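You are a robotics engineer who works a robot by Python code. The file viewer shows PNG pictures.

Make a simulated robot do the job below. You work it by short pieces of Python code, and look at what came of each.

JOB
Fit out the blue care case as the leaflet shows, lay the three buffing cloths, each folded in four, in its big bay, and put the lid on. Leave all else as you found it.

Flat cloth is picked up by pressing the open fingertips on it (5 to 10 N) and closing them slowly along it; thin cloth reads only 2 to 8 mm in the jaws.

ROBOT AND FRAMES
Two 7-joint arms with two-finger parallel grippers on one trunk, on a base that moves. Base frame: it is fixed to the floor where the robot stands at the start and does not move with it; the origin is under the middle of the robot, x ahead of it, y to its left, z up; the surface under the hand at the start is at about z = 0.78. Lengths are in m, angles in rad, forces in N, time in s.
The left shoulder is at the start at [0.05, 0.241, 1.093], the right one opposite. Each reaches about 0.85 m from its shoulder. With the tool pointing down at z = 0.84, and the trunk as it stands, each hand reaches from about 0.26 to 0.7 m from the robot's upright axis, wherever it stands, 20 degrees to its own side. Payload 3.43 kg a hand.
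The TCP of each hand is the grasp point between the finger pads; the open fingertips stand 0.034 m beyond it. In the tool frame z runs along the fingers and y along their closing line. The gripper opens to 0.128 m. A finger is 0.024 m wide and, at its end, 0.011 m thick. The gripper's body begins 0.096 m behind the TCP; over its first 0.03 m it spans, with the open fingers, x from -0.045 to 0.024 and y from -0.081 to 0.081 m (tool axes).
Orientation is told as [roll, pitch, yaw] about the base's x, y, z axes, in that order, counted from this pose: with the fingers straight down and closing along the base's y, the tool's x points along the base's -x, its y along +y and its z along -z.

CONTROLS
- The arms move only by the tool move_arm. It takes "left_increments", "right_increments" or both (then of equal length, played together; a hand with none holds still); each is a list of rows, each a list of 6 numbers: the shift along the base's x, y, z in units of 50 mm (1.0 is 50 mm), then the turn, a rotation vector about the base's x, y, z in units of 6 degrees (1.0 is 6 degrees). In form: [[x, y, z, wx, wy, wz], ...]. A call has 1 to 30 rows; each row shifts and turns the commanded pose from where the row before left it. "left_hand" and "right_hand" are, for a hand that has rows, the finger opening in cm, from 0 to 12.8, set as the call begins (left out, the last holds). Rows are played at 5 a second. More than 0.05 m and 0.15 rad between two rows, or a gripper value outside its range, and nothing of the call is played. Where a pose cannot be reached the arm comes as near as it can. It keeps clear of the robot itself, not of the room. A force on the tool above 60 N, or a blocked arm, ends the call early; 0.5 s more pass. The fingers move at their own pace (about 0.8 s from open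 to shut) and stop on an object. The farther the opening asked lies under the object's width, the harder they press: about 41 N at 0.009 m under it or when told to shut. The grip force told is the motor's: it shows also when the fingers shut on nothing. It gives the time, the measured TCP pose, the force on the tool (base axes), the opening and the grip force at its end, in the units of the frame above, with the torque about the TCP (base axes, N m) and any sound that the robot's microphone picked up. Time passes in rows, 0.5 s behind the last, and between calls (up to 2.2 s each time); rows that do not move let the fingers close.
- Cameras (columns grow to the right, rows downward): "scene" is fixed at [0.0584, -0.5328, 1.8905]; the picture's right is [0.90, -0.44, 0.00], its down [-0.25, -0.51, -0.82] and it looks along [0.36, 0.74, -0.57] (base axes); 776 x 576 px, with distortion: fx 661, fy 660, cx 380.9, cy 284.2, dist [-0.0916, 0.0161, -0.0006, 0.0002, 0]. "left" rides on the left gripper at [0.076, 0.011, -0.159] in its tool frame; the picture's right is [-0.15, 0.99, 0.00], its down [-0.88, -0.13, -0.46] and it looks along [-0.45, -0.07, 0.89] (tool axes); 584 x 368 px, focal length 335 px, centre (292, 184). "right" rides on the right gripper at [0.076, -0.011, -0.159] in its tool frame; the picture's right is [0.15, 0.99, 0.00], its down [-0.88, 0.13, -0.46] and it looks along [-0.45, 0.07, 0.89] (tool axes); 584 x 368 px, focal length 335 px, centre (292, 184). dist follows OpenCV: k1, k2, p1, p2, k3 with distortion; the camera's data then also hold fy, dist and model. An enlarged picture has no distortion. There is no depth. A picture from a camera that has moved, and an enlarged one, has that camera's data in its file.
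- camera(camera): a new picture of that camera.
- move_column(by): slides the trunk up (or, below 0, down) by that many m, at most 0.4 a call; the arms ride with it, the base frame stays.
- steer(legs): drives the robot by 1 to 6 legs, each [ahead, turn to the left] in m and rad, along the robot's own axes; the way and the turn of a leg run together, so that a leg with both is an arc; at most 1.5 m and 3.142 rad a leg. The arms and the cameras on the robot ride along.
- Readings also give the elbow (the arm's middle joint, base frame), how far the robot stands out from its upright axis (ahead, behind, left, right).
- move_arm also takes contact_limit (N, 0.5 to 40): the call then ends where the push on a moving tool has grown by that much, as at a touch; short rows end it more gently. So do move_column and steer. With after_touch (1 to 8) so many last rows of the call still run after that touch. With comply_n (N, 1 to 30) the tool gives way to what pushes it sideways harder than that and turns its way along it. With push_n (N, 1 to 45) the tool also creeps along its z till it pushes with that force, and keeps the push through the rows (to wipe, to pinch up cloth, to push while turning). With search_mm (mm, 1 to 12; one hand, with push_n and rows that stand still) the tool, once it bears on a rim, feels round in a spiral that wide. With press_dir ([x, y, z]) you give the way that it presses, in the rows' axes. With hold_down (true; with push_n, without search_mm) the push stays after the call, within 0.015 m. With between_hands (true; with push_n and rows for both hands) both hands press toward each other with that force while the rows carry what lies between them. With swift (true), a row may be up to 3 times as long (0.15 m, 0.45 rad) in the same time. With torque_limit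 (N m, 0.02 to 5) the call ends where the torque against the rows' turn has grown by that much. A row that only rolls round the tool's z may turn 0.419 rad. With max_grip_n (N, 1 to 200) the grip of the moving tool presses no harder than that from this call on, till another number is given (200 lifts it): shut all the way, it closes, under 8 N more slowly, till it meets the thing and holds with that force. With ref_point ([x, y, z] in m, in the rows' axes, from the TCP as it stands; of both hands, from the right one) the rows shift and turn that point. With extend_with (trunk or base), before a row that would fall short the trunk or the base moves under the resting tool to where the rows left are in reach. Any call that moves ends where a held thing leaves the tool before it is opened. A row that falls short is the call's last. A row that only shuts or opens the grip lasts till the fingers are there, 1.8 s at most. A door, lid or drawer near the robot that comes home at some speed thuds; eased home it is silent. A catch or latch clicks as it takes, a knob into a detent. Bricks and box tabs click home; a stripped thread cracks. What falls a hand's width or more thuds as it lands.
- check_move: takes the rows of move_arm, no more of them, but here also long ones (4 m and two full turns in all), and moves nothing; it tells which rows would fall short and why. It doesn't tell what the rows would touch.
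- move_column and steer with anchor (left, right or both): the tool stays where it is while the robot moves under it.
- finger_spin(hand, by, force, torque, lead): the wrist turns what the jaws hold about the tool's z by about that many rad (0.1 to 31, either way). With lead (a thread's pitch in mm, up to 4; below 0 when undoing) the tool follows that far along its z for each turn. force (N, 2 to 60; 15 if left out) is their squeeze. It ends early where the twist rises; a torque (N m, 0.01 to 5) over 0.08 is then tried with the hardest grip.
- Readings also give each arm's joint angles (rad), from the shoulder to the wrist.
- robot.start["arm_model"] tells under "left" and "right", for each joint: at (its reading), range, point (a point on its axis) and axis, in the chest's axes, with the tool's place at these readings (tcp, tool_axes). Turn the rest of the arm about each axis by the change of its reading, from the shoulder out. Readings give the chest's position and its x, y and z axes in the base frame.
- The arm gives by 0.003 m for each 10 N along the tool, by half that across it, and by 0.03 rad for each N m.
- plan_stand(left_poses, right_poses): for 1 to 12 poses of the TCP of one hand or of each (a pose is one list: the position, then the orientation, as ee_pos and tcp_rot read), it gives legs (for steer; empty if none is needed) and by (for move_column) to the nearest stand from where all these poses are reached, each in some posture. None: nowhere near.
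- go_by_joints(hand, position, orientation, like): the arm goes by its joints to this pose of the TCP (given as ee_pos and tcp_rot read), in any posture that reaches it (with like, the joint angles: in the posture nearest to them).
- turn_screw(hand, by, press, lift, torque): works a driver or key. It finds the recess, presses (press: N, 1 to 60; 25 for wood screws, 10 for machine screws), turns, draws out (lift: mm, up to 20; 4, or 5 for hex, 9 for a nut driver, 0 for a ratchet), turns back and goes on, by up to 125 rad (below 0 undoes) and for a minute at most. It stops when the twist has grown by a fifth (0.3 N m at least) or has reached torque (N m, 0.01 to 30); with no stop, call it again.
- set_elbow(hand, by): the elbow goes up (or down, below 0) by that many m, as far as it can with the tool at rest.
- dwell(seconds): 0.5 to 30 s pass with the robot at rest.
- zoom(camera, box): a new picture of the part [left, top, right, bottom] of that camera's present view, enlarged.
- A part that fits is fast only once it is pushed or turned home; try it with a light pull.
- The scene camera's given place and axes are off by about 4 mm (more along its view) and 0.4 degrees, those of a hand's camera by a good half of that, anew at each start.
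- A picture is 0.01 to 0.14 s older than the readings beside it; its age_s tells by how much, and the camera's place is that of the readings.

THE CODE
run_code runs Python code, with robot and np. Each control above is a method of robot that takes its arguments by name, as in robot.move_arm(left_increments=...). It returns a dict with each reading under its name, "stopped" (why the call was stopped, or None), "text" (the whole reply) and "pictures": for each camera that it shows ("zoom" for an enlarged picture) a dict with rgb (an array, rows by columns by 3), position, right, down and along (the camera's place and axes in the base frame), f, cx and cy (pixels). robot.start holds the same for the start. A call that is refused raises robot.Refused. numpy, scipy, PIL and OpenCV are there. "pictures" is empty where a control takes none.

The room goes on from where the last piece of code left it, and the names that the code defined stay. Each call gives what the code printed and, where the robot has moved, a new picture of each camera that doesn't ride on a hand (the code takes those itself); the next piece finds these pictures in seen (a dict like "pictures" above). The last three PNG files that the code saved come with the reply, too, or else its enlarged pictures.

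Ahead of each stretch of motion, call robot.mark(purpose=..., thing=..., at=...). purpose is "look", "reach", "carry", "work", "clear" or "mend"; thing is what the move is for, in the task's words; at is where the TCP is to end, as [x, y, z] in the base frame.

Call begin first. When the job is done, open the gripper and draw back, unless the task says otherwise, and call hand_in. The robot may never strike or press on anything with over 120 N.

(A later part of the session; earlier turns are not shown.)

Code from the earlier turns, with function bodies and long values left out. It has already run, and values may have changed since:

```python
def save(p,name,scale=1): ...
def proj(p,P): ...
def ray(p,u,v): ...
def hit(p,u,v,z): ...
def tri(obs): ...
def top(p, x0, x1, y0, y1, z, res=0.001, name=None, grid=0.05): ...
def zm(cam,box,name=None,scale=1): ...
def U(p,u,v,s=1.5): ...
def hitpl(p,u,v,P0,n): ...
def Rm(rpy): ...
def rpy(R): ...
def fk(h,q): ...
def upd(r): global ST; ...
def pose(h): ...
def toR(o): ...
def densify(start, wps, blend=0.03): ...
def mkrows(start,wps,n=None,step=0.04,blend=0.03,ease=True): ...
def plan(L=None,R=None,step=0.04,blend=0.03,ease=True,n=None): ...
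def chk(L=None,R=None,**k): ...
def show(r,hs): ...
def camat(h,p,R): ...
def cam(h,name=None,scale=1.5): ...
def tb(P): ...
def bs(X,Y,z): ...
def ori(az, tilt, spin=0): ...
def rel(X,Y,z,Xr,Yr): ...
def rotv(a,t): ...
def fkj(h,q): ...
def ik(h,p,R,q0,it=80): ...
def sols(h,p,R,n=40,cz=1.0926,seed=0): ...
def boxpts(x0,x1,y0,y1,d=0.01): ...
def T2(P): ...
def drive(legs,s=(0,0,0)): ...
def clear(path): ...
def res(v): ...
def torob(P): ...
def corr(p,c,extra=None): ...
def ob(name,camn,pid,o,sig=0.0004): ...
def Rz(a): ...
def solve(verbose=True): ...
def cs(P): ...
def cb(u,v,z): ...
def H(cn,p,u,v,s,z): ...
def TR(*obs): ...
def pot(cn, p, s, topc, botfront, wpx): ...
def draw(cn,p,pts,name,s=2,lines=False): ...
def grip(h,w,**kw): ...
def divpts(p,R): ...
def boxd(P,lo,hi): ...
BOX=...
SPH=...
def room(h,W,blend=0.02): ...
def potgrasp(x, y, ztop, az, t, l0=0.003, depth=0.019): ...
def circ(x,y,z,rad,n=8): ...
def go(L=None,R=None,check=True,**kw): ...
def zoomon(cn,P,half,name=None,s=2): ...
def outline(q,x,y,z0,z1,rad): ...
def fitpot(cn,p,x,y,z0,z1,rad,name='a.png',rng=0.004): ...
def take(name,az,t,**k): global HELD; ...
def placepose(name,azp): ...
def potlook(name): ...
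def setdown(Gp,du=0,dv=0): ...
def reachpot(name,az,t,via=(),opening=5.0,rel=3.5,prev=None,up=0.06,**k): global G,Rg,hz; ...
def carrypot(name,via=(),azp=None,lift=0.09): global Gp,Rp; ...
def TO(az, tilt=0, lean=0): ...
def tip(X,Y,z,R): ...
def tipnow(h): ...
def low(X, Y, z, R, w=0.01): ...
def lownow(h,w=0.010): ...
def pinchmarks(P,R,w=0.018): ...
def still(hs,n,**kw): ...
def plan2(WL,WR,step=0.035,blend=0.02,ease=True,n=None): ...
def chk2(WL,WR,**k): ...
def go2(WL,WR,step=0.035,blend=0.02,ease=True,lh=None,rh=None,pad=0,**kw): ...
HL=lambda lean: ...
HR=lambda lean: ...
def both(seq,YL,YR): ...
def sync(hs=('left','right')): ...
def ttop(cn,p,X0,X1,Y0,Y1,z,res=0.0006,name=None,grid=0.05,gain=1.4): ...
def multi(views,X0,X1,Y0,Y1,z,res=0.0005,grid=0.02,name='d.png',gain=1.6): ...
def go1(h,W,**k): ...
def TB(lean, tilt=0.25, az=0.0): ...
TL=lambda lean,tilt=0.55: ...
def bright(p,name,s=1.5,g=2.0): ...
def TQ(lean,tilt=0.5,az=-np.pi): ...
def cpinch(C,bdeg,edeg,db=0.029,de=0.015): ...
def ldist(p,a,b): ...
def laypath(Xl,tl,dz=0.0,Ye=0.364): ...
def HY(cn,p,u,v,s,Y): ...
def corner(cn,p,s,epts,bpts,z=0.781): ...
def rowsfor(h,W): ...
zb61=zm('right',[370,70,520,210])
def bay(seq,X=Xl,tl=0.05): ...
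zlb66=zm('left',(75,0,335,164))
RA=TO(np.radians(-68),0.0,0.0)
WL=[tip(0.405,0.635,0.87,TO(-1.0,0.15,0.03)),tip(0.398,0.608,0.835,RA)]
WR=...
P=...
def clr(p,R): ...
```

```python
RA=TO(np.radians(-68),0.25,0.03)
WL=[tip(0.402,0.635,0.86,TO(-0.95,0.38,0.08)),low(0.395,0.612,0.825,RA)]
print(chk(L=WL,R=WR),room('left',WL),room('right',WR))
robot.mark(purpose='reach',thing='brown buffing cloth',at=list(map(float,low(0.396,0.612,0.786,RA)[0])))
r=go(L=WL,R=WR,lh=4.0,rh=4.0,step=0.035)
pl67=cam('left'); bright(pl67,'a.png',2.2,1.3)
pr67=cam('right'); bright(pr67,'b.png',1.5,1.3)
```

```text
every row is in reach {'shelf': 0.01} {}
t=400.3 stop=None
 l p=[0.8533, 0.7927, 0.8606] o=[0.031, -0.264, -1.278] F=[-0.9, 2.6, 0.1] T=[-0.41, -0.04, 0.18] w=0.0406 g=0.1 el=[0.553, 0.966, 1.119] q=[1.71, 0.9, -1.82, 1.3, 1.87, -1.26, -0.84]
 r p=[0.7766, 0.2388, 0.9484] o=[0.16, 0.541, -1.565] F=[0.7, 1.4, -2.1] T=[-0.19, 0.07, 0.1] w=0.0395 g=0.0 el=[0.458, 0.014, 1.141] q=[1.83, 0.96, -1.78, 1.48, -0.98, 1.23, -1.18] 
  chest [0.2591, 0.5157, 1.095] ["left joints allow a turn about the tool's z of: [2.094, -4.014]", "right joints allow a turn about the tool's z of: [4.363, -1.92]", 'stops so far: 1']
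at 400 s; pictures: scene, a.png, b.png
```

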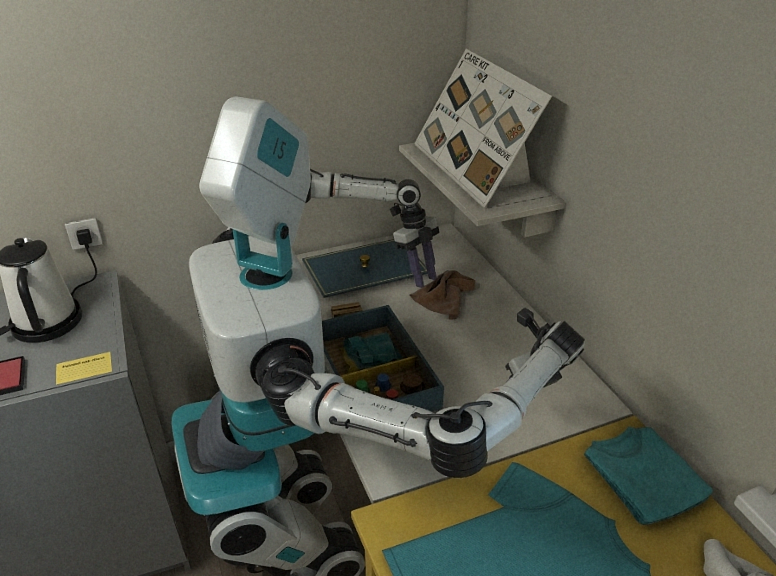

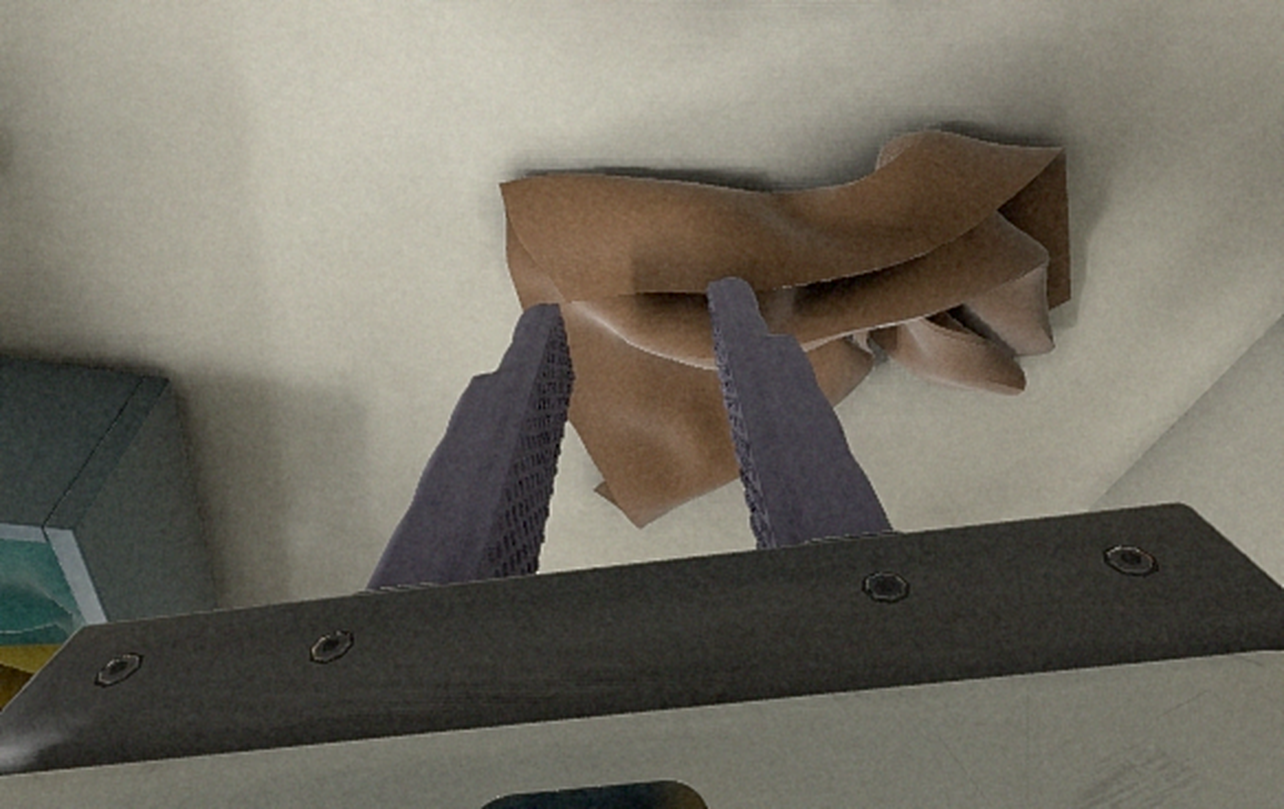

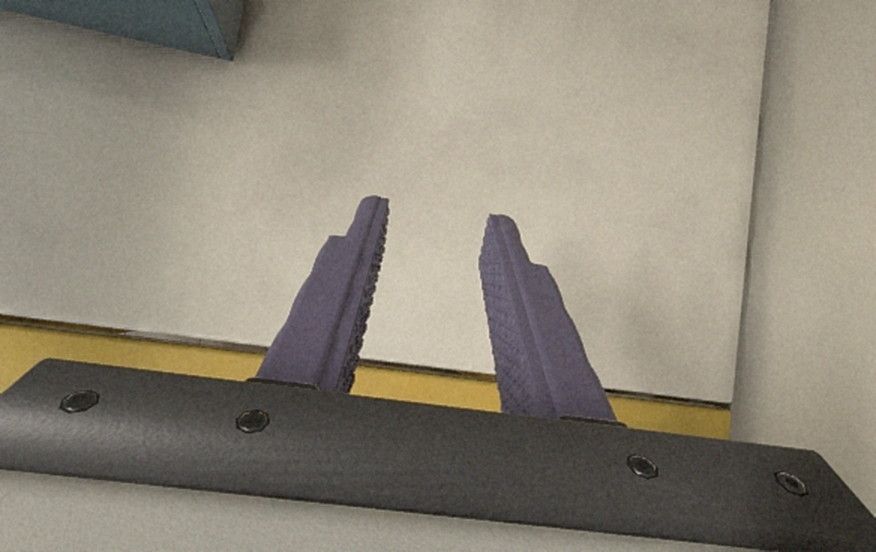

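```python
print(np.round(tb(TR(('left',pl67,567,300,2.2),('right',zb61,772,191,2.2),('left',zlb66,307,312,2.2))[0]),3))
robot.mark(purpose='reach',thing='brown buffing cloth',at=list(map(float,low(0.396,0.611,0.785,RA)[0])))
r=go(L=[low(0.396,0.611,0.786,RA)],step=0.015)
still(['left'],4,push_n=7,press_dir=[0,0,-1])
robot.mark(purpose='work',thing='brown buffing cloth',at=list(map(float,pose('left')[0])))
still(['left'],7,push_n=7,press_dir=[0,0,-1],left_hand=0,max_grip_n=7.5)
pl68=cam('left'); bright(pl68,'a.png',2.2,1.3)
```

```text
[0.381 0.585 0.793]
t=401.8 stop=None
 l p=[0.8539, 0.7923, 0.8212] o=[0.031, -0.265, -1.285] F=[-0.8, 1.5, 0.3] T=[-0.15, -0.15, 0.31] w=0.0395 g=0.0 el=[0.556, 0.963, 1.102] q=[1.63, 0.89, -1.82, 1.28, 1.85, -1.19, -0.87] 
  chest [0.2591, 0.5156, 1.095] ["left joints allow a turn about the tool's z of: [2.094, -4.014]", 'stops so far: 1']
t=402.8 stop=None
 l p=[0.8542, 0.7922, 0.8182] o=[0.03, -0.267, -1.285] F=[-2.2, 3.0, 7.2] T=[-0.32, -0.03, 0.3] w=0.0398 g=0.3 el=[0.557, 0.962, 1.1] q=[1.62, 0.89, -1.81, 1.27, 1.85, -1.18, -0.88] 
  chest [0.2585, 0.5154, 1.0951] ["left joints allow a turn about the tool's z of: [2.094, -4.014]", 'stops so far: 1']
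{'left': array([0.3959, 0.6108, 0.7828])}
t=407.2 stop=None
 l p=[0.8545, 0.7911, 0.8176] o=[0.033, -0.265, -1.279] F=[-4.0, 1.1, 6.8] T=[-0.12, -0.39, 0.3] w=0.0 g=31.9 el=[0.557, 0.962, 1.1] q=[1.61, 0.89, -1.81, 1.28, 1.84, -1.18, -0.86] 
  chest [0.2585, 0.5154, 1.095] ["left joints allow a turn about the tool's z of: [2.094, -4.014]", 'stops so far: 1']
{'left': array([0.3964, 0.6099, 0.7822])}
at 407 s; pictures: scene, a.png
```

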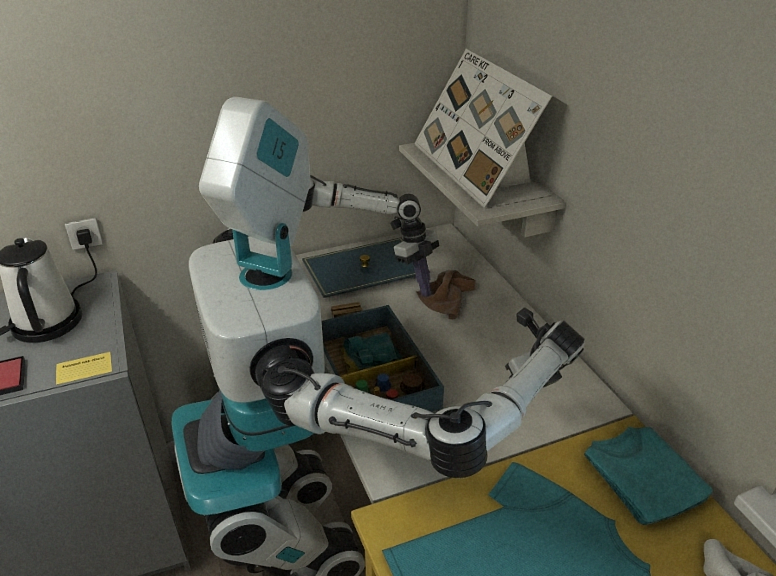

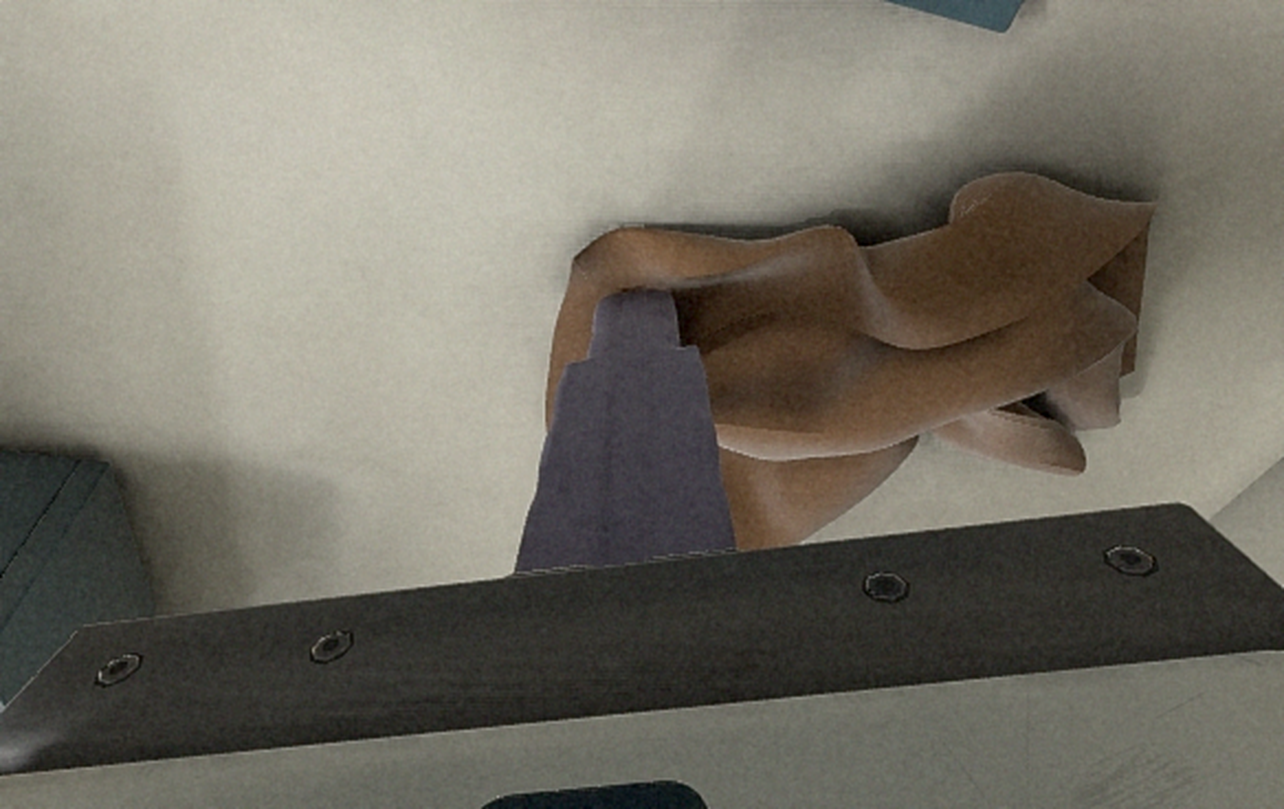

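```python
z=zm('left',(220,70,400,183)); bright(z,'a.png',2.2,1.7)
zs=zm('scene',(395,250,495,325)); bright(zs,'b.png',1.6,1.6)
```

```text
at 407 s; pictures: a.png, b.png
```

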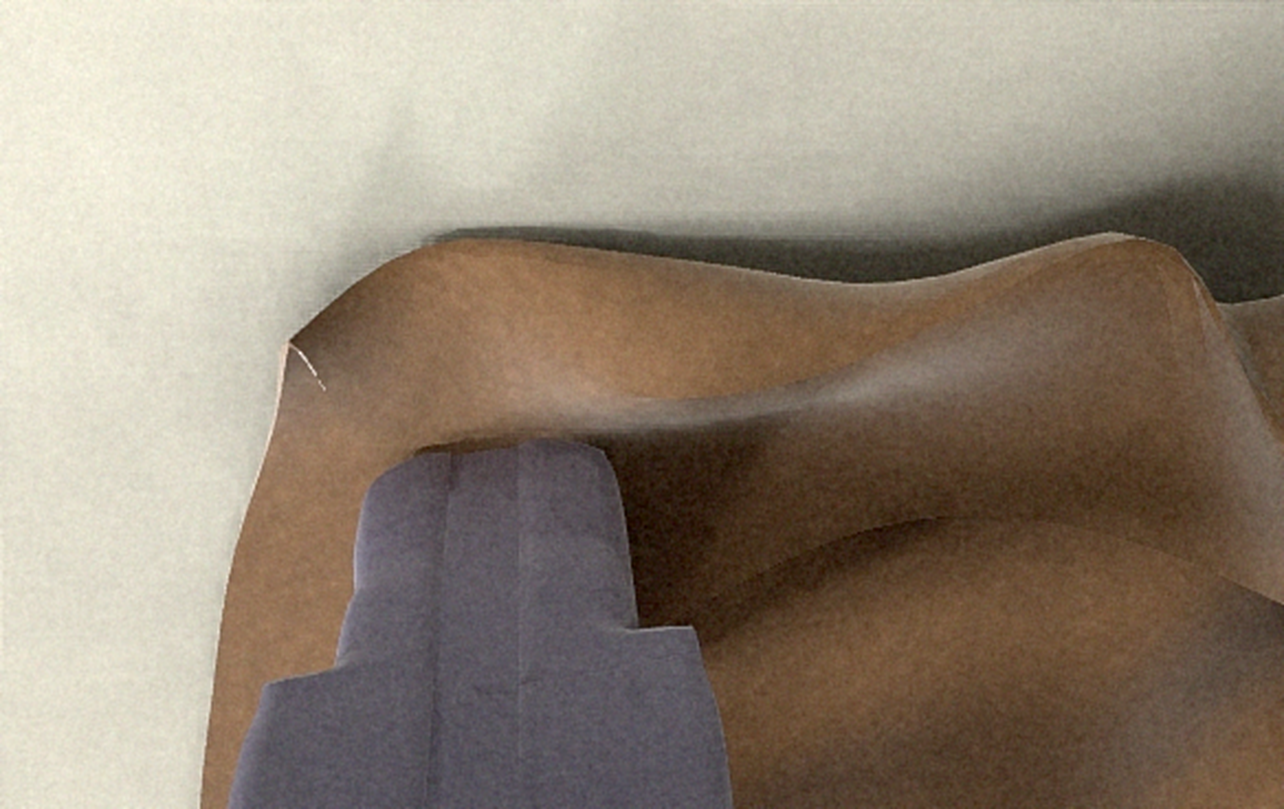

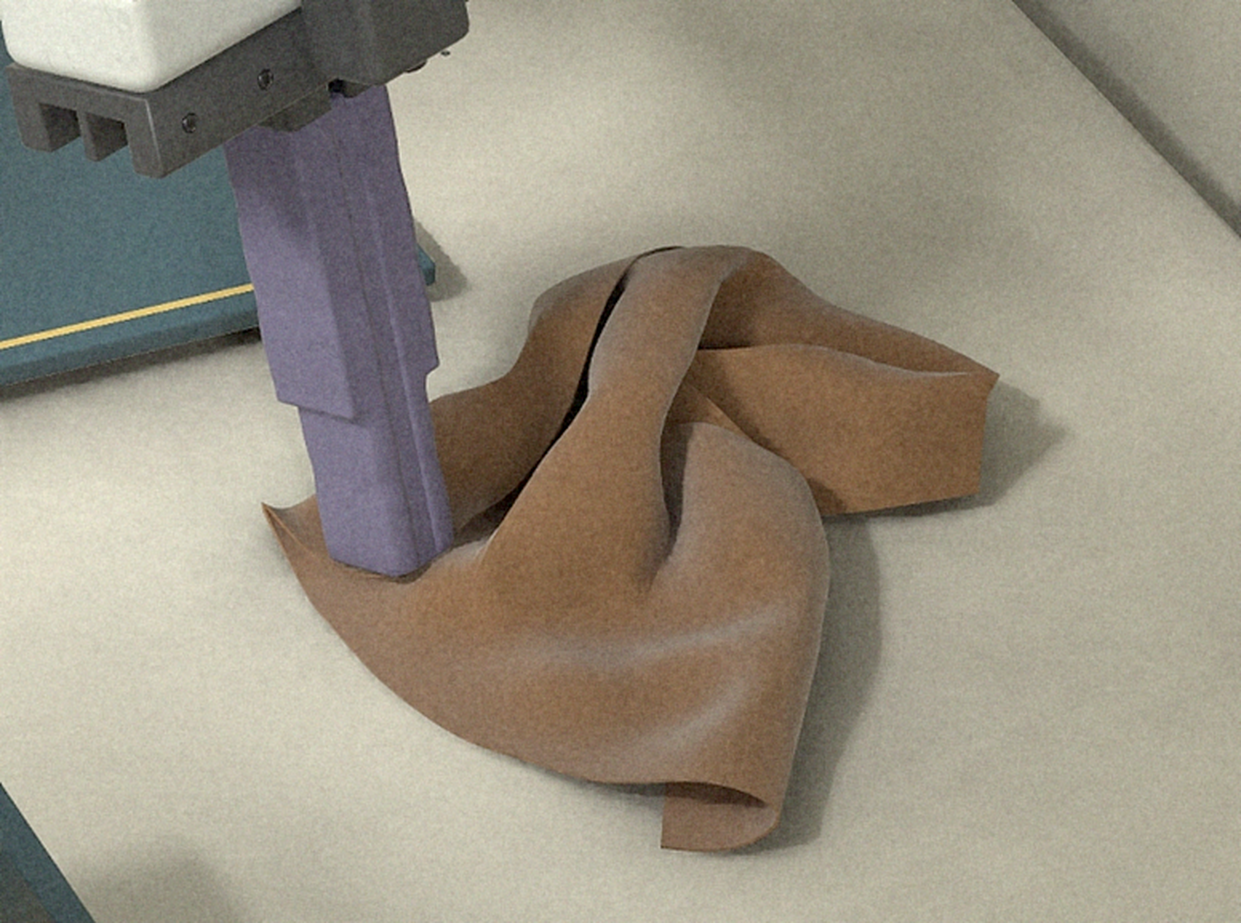

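```python
E=[(263,503),(300,585),(345,645),(420,710),(540,767),(620,783),(700,783),(770,805)]
for u,v in E: print((u,v),[np.round(tb(H('scene',zs,u,v,1.6,z)),3).tolist() for z in (0.782,0.79)])
print('B',tb(H('scene',zs,662,848,1.6,0.78)))
for u,v in [(660,570),(500,670),(680,720)]: print(np.round(tb(H('scene',zs,u,v,1.6,0.79)),3))
multi([('scene',zs),('left',pl68)],0.32,0.60,0.44,0.72,0.785,res=0.0004,name='a.png',gain=1.5)
```

```text
(263, 503) [[0.381, 0.633, 0.782], [0.376, 0.623, 0.79]]
(300, 585) [[0.376, 0.599, 0.782], [0.371, 0.589, 0.79]]
(345, 645) [[0.376, 0.574, 0.782], [0.371, 0.564, 0.79]]
(420, 710) [[0.381, 0.545, 0.782], [0.376, 0.536, 0.79]]
(540, 767) [[0.397, 0.516, 0.782], [0.392, 0.506, 0.79]]
(620, 783) [[0.411, 0.504, 0.782], [0.406, 0.494, 0.79]]
(700, 783) [[0.428, 0.497, 0.782], [0.423, 0.488, 0.79]]
(770, 805) [[0.439, 0.484, 0.782], [0.434, 0.475, 0.79]]
B [0.4107 0.481  0.78  ]
[0.451 0.564 0.79 ]
[0.4   0.543 0.79 ]
[0.429 0.51  0.79 ]
at 407 s; pictures: a.png
```

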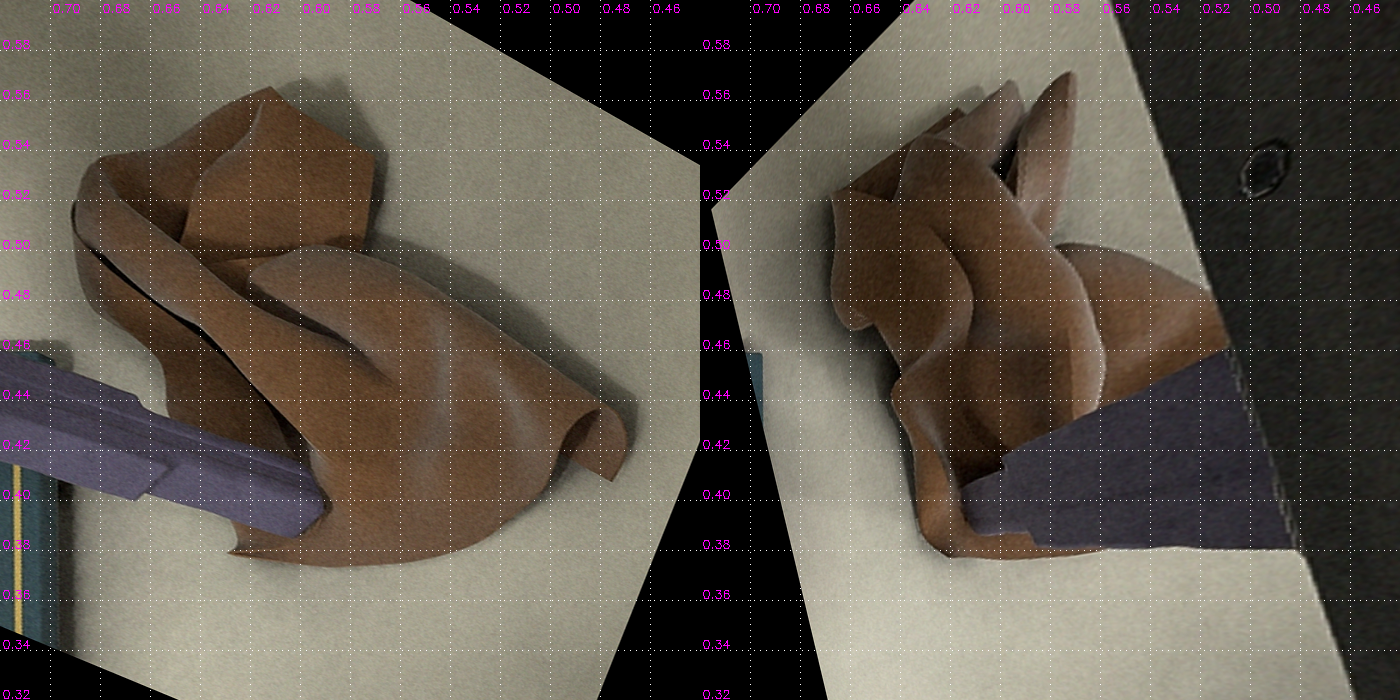

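```python
sync(['left'])
RM=TO(np.radians(-71),0.2,0.0)
W=[low(0.392,0.607,0.812,TO(np.radians(-68),0.28,0.03)),low(0.400,0.562,0.814,TO(np.radians(-71),0.28,0.02)),low(0.407,0.553,0.80,RM),low(0.407,0.553,0.785,RM)]
print(room('left',W,0.01))
robot.mark(purpose='mend',thing='brown buffing cloth',at=list(map(float,W[-1][0])))
r=go(L=W[:2],step=0.018,blend=0.01,lh=4.4,max_grip_n=30)
pl69=cam('left'); bright(pl69,'a.png',2.2,1.3)
zs69=zm('scene',(395,250,495,325)); bright(zs69,'b.png',1.6,1.6)
```

```text
{'shelf': 0.013}
t=408.8 stop=None
 l p=[0.8536, 0.7439, 0.8455] o=[0.023, -0.283, -1.326] F=[-0.5, 3.2, -1.4] T=[-0.57, 0.07, 0.13] w=0.0445 g=0.1 el=[0.569, 0.948, 1.107] q=[1.64, 0.83, -1.76, 1.31, 1.84, -1.23, -0.81] 
  chest [0.2591, 0.5156, 1.095] ["left joints allow a turn about the tool's z of: [2.094, -4.014]", 'stops so far: 1']
at 409 s; pictures: scene, a.png, b.png
```

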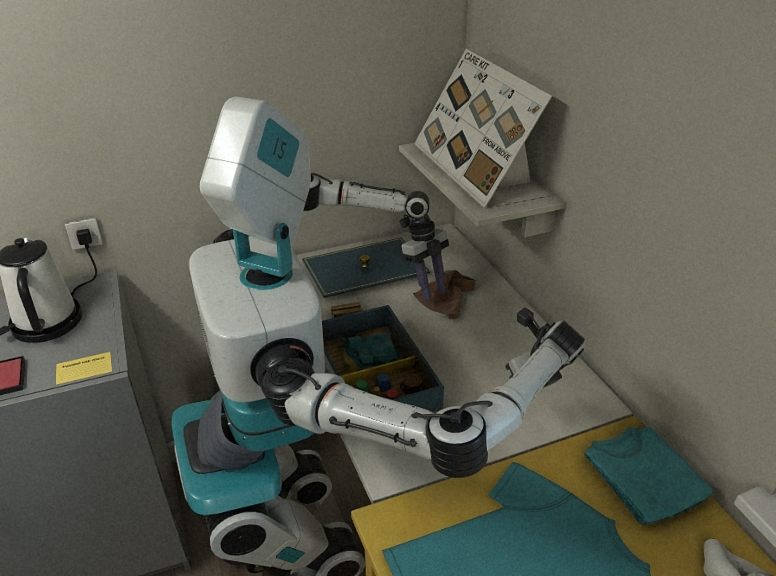

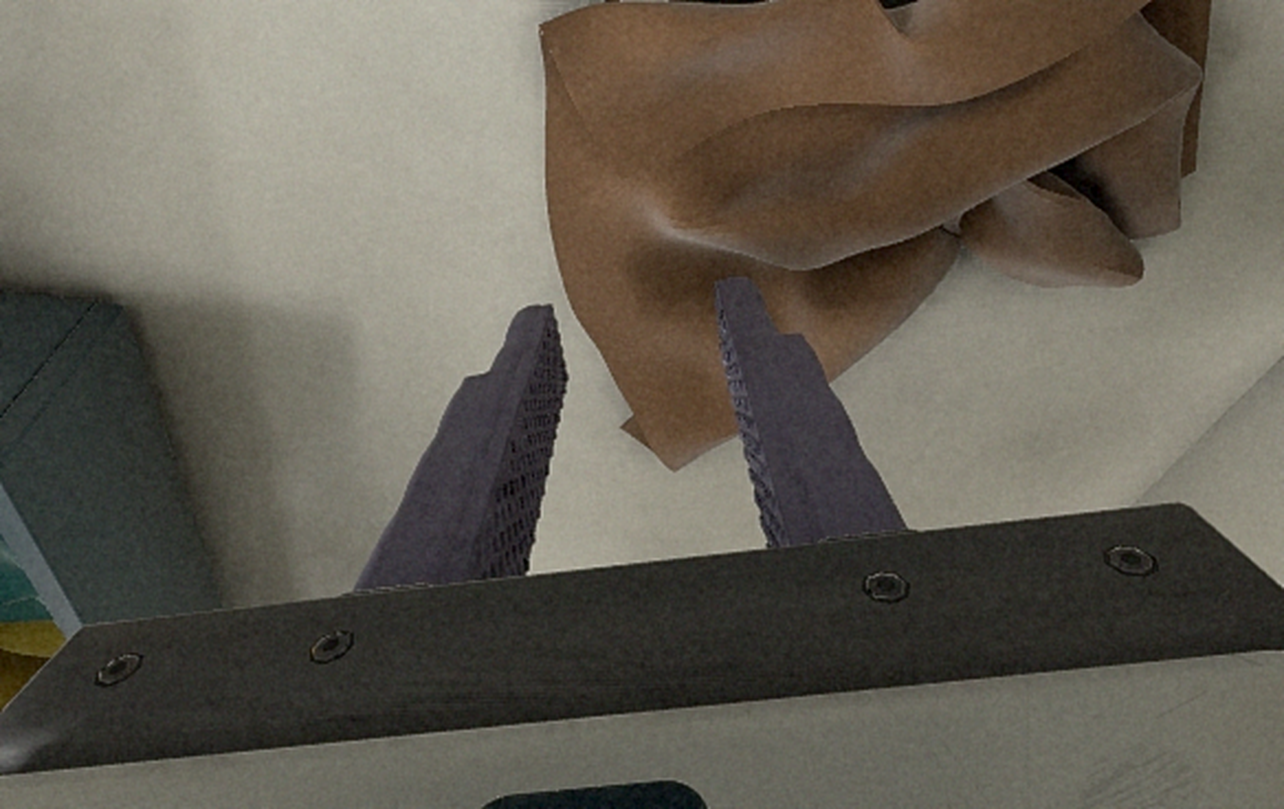

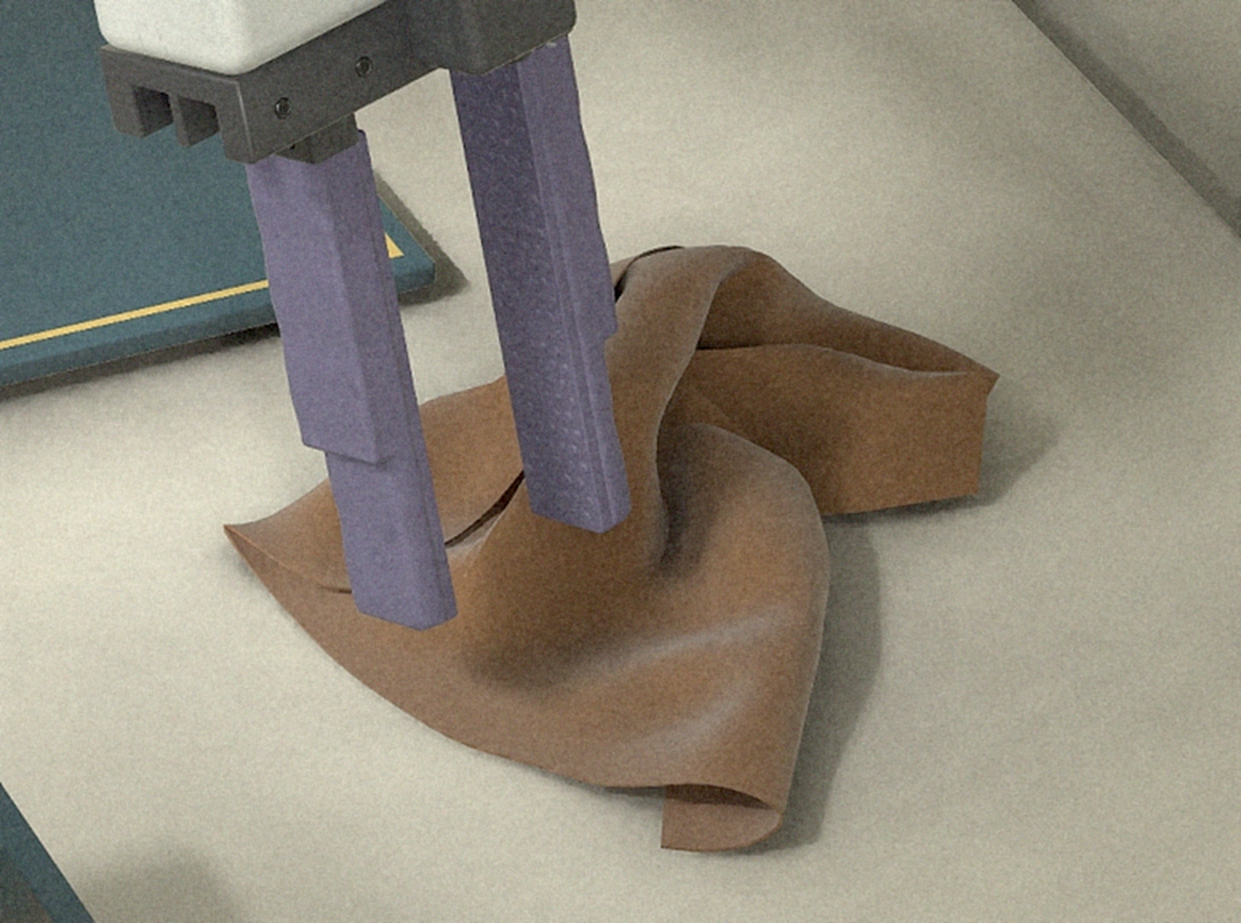

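```python
W=[low(0.409,0.554,0.80,RM),low(0.410,0.554,0.785,RM)]
robot.mark(purpose='reach',thing='brown buffing cloth',at=list(map(float,W[-1][0])))
r=go(L=W,step=0.012,blend=0.005)
still(['left'],4,push_n=7,press_dir=[0,0,-1])
robot.mark(purpose='work',thing='brown buffing cloth',at=list(map(float,pose('left')[0])))
still(['left'],7,push_n=7,press_dir=[0,0,-1],left_hand=0,max_grip_n=7.5)
pl70=cam('left'); bright(pl70,'a.png',2.2,1.3)
zs70=zm('scene',(395,250,495,325)); bright(zs70,'b.png',1.6,1.6)
```

```text
t=410.2 stop=None
 l p=[0.8646, 0.7331, 0.817] o=[0.005, -0.202, -1.326] F=[-0.8, 2.1, 1.3] T=[-0.35, -0.03, 0.32] w=0.0445 g=0.1 el=[0.591, 0.918, 1.102] q=[1.62, 0.71, -1.82, 1.2, 1.84, -1.24, -0.81] 
  chest [0.2589, 0.5155, 1.094] ["left joints allow a turn about the tool's z of: [2.094, -3.84]", 'stops so far: 1']
t=411.1 stop=None
 l p=[0.8645, 0.733, 0.8168] o=[0.004, -0.202, -1.326] F=[-0.8, 3.1, 6.3] T=[-0.34, 0.05, 0.3] w=0.0445 g=0.3 el=[0.591, 0.917, 1.102] q=[1.62, 0.7, -1.82, 1.19, 1.84, -1.24, -0.81] 
  chest [0.2585, 0.5155, 1.094] ["left joints allow a turn about the tool's z of: [2.094, -3.84]", 'stops so far: 1']
{'left': array([0.4098, 0.5546, 0.7815])}
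t=415.4 stop=None
 l p=[0.8647, 0.7322, 0.8168] o=[0.009, -0.206, -1.33] F=[-0.9, 0.4, 6.6] T=[-0.34, 0.02, 0.2] w=0.0028 g=5.6 el=[0.591, 0.918, 1.101] q=[1.62, 0.71, -1.82, 1.2, 1.83, -1.23, -0.81] 
  chest [0.2583, 0.5153, 1.094] ["left joints allow a turn about the tool's z of: [2.094, -3.84]", 'stops so far: 1']
{'left': array([0.4103, 0.5538, 0.7815])}
at 415 s; pictures: scene, a.png, b.png
```

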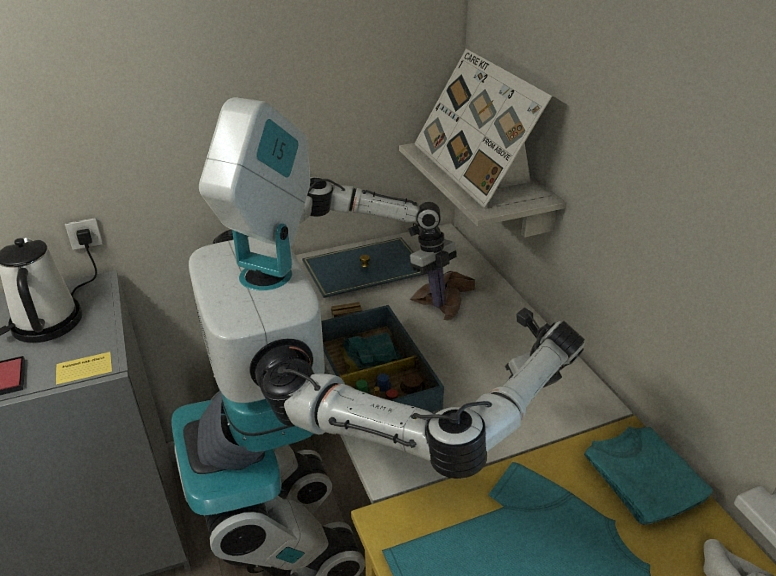

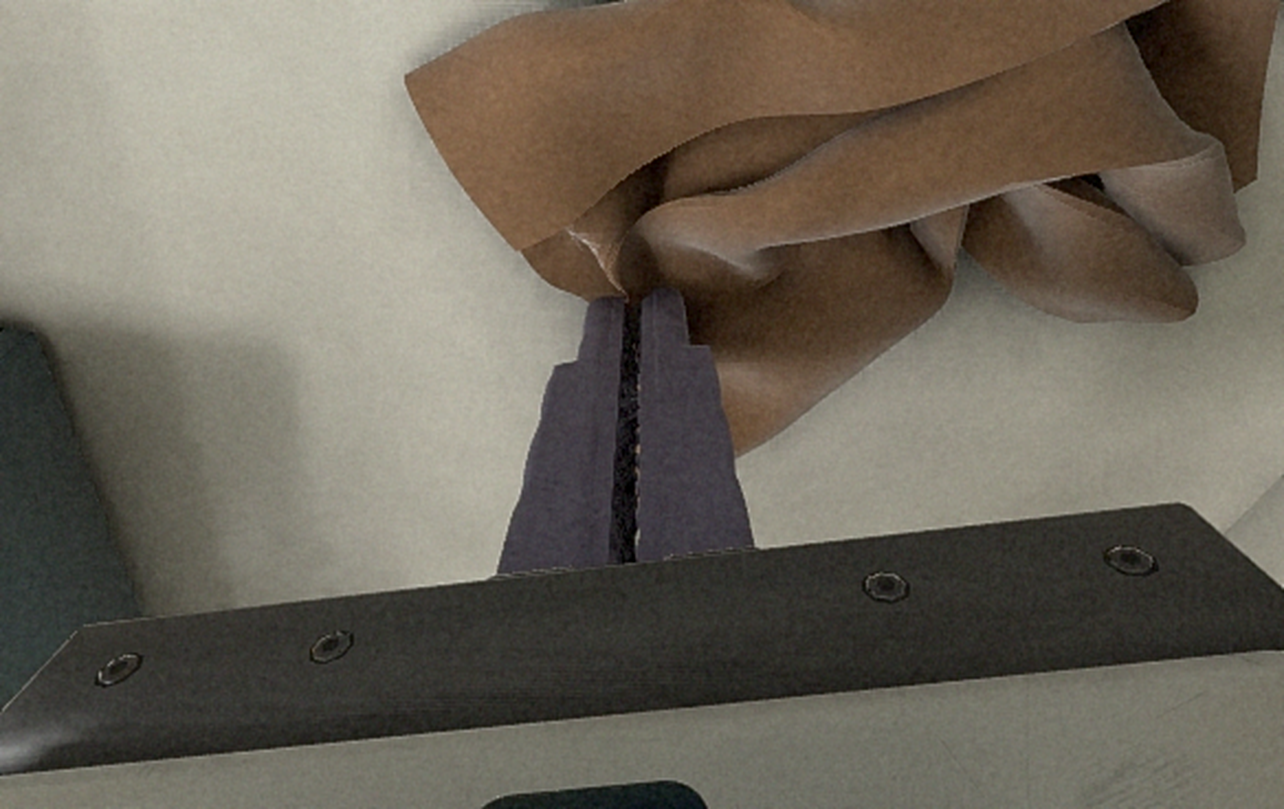

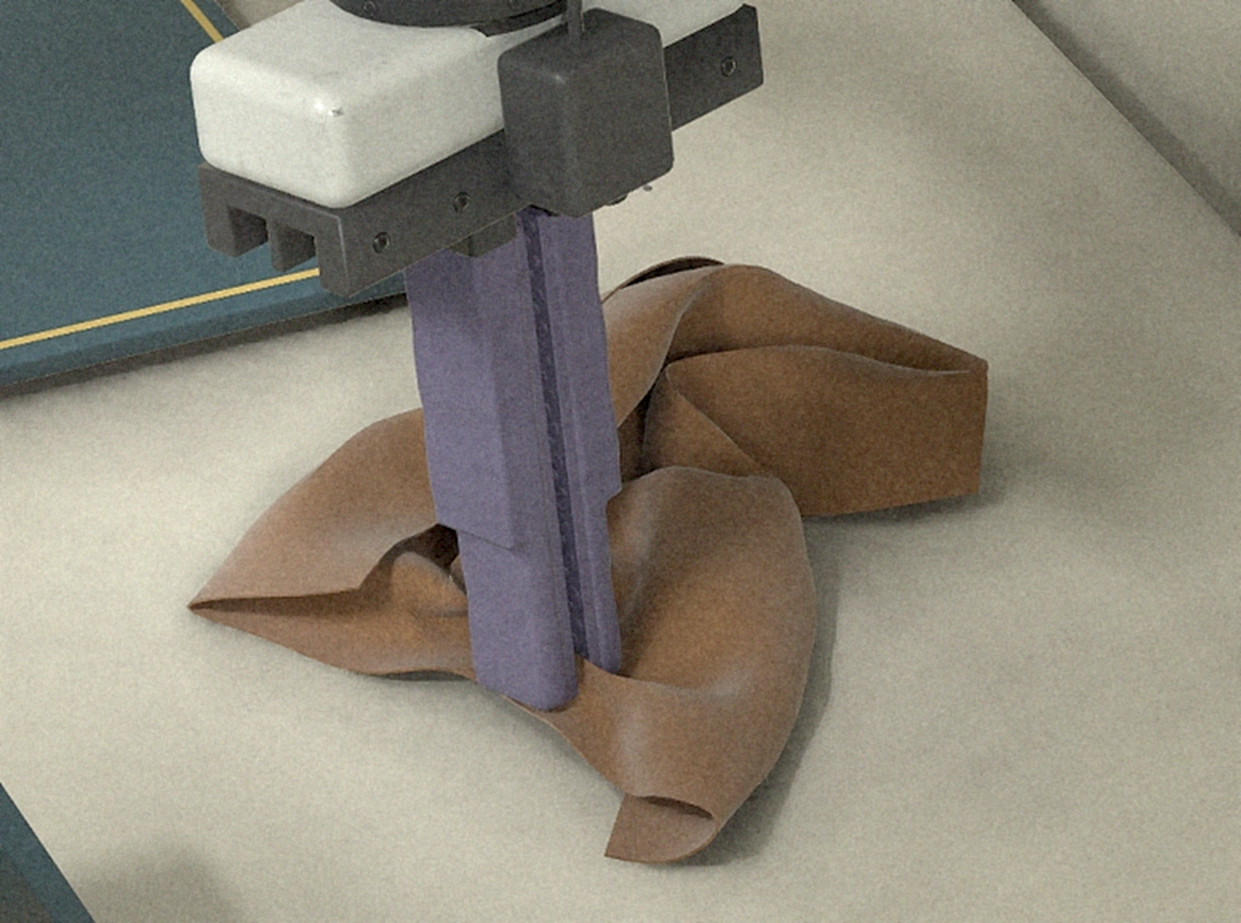

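```python
sync(['left'])
W=[tip(0.408,0.545,0.815,TO(np.radians(-72),0.2,0.15)),tip(0.405,0.50,0.89,TO(np.radians(-76),0.15,0.42)),tip(0.39,0.39,0.99,TO(np.radians(-84),0.05,0.45)),tip(0.365,0.25,1.05,TO(-np.pi/2,0.0,0.3))]
print(chk(L=W),room('left',W))
robot.mark(purpose='work',thing='brown buffing cloth',at=list(map(float,W[-1][0])))
r=go(L=W,step=0.025,lh=0,max_grip_n=30)
pl71=cam('left'); bright(pl71,'a.png',1.8,1.3)
zs71=zm('scene',(400,230,580,400)); bright(zs71,'b.png',1.5,1.6)
pr71=cam('right'); bright(pr71,'c.png',1.5,1.3)
```

```text
every row is in reach {'shelf': -0.006}
Traceback (most recent call last):
  File "code196", line 5, in <module>
    r=go(L=W,step=0.025,lh=0,max_grip_n=30)
  File "code43", line 10, in go
    if d and min(d.values())<0.008: raise RuntimeError(('room',h,d))
                                    ^^^^^^^^^^^^^^^^^^^^^^^^^^^^^^^^
RuntimeError: ('room', 'left', {'shelf': -0.006})
at 415 s; pictures: scene
```

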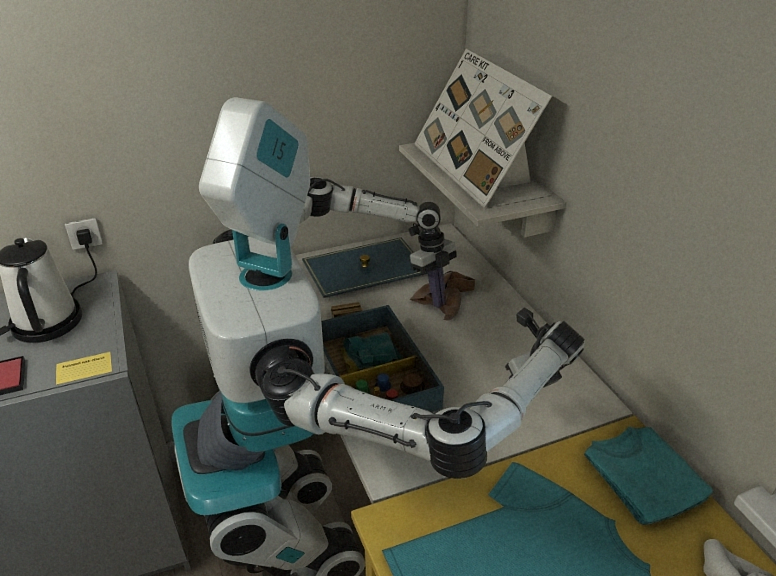

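```python
W=[tip(0.404,0.545,0.815,TO(np.radians(-72),0.2,0.17)),tip(0.39,0.50,0.89,TO(np.radians(-76),0.15,0.42)),tip(0.365,0.39,0.985,TO(np.radians(-84),0.05,0.45)),tip(0.36,0.25,1.05,TO(-np.pi/2,0.0,0.33))]
print(chk(L=W),room('left',W))
robot.mark(purpose='work',thing='brown buffing cloth',at=list(map(float,W[-1][0])))
r=go(L=W,step=0.025,lh=0,max_grip_n=30)
pl71=cam('left'); bright(pl71,'a.png',1.8,1.3)
zs71=zm('scene',(400,230,580,400)); bright(zs71,'b.png',1.5,1.6)
pr71=cam('right'); bright(pr71,'c.png',1.5,1.3)
```

```text
every row is in reach {'shelf': 0.016}
t=419.8 stop=None
 l p=[0.7764, 0.4388, 1.077] o=[0.339, -0.005, -1.663] F=[-1.3, 2.0, -1.7] T=[-0.2, -0.16, -0.1] w=0.002 g=24.6 el=[0.597, 0.725, 1.247] q=[2.09, 0.05, -1.63, 1.23, 1.76, -1.58, -0.41] 
  chest [0.2591, 0.5154, 1.0932] ["left joints allow a turn about the tool's z of: [2.618, -3.491]", 'stops so far: 1']
at 421 s; pictures: scene, a.png, b.png, c.png
```

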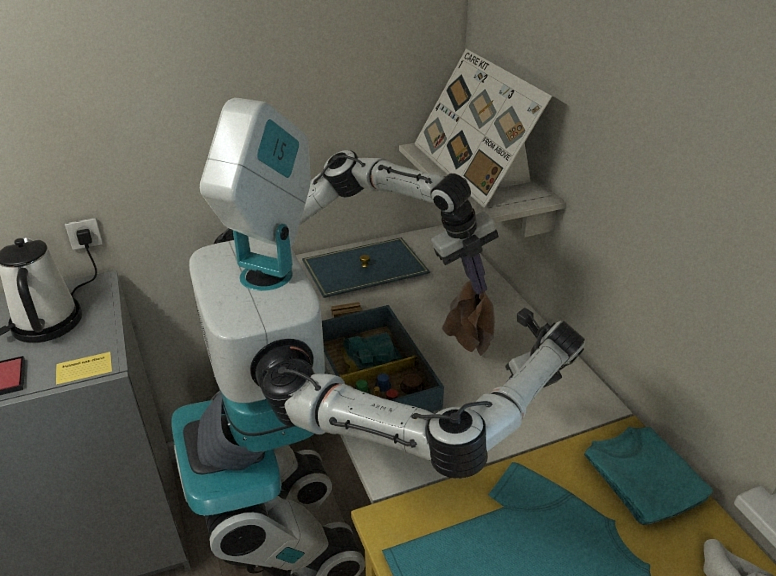

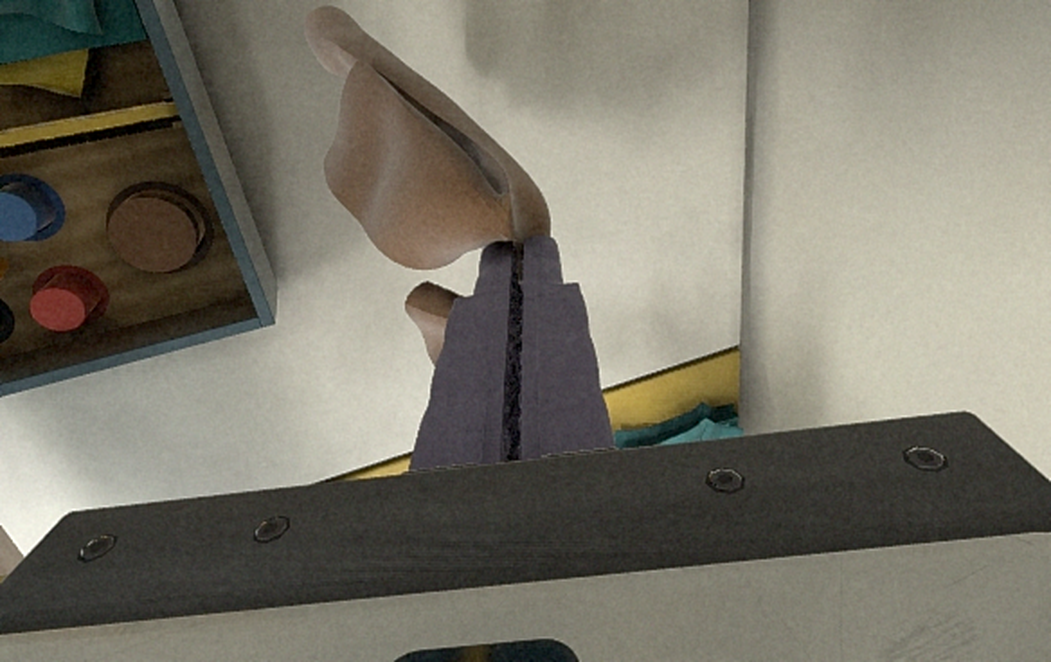

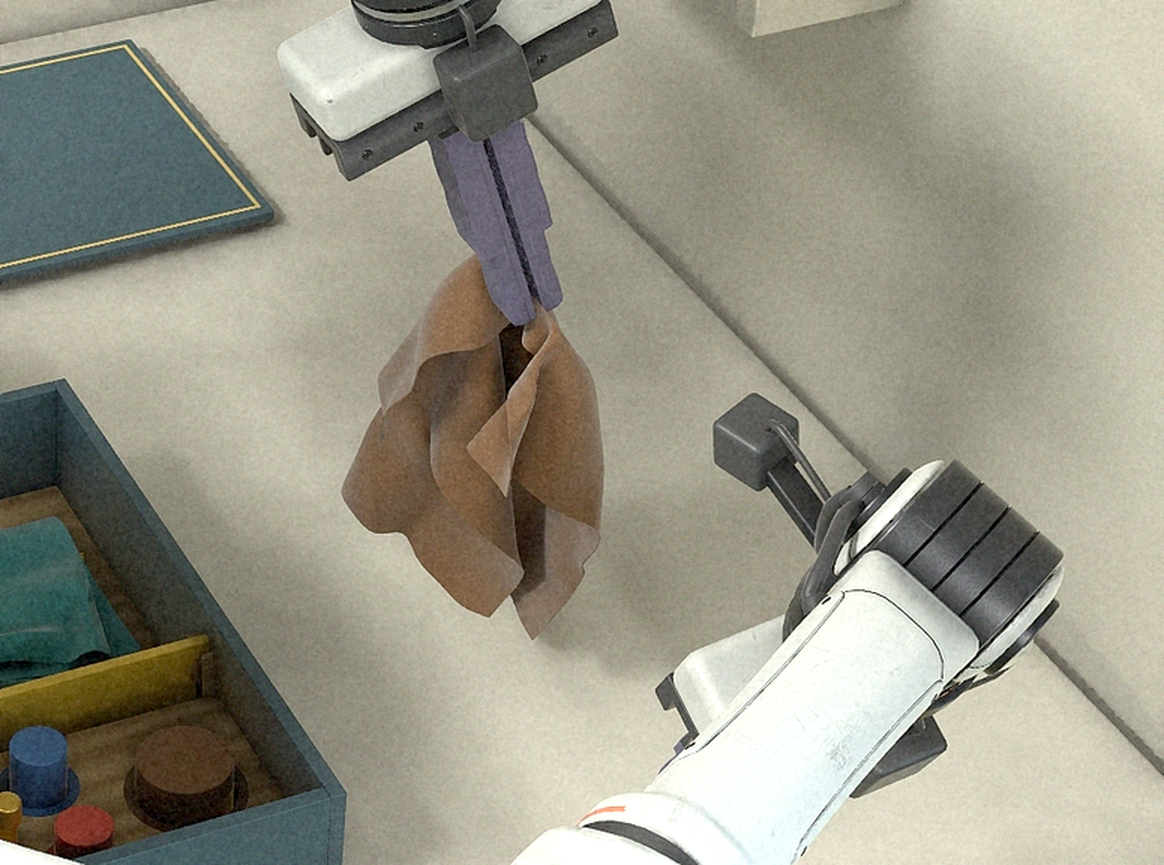

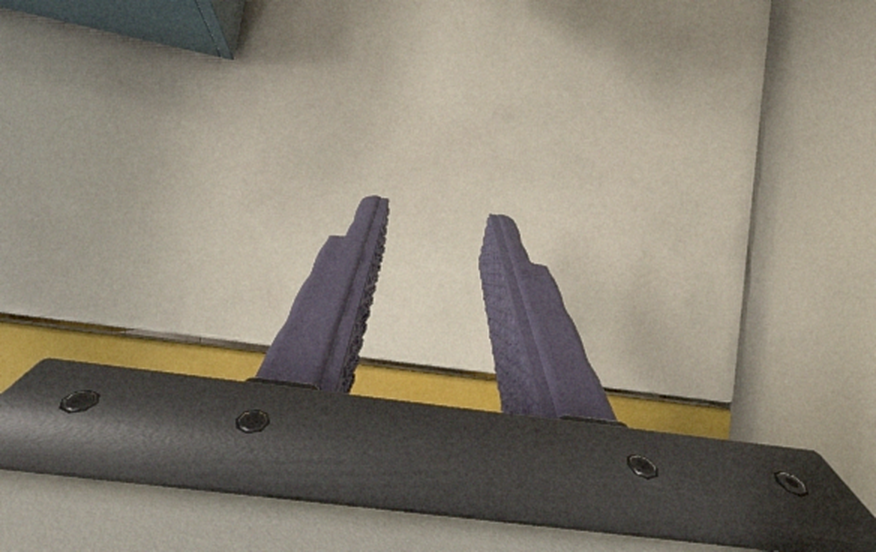

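```python
zs72=zm('scene',(425,275,515,362)); bright(zs72,'a.png',1.7,1.9)
zl72=zm('left',(130,0,420,215)); bright(zl72,'b.png',2,1.6)
print(tb(zs72['position']),tb(zl72['position']))
```

```text
[-0.2825 -0.7793  1.8905] [0.3073 0.3283 1.2311]
at 421 s; pictures: a.png, b.png
```

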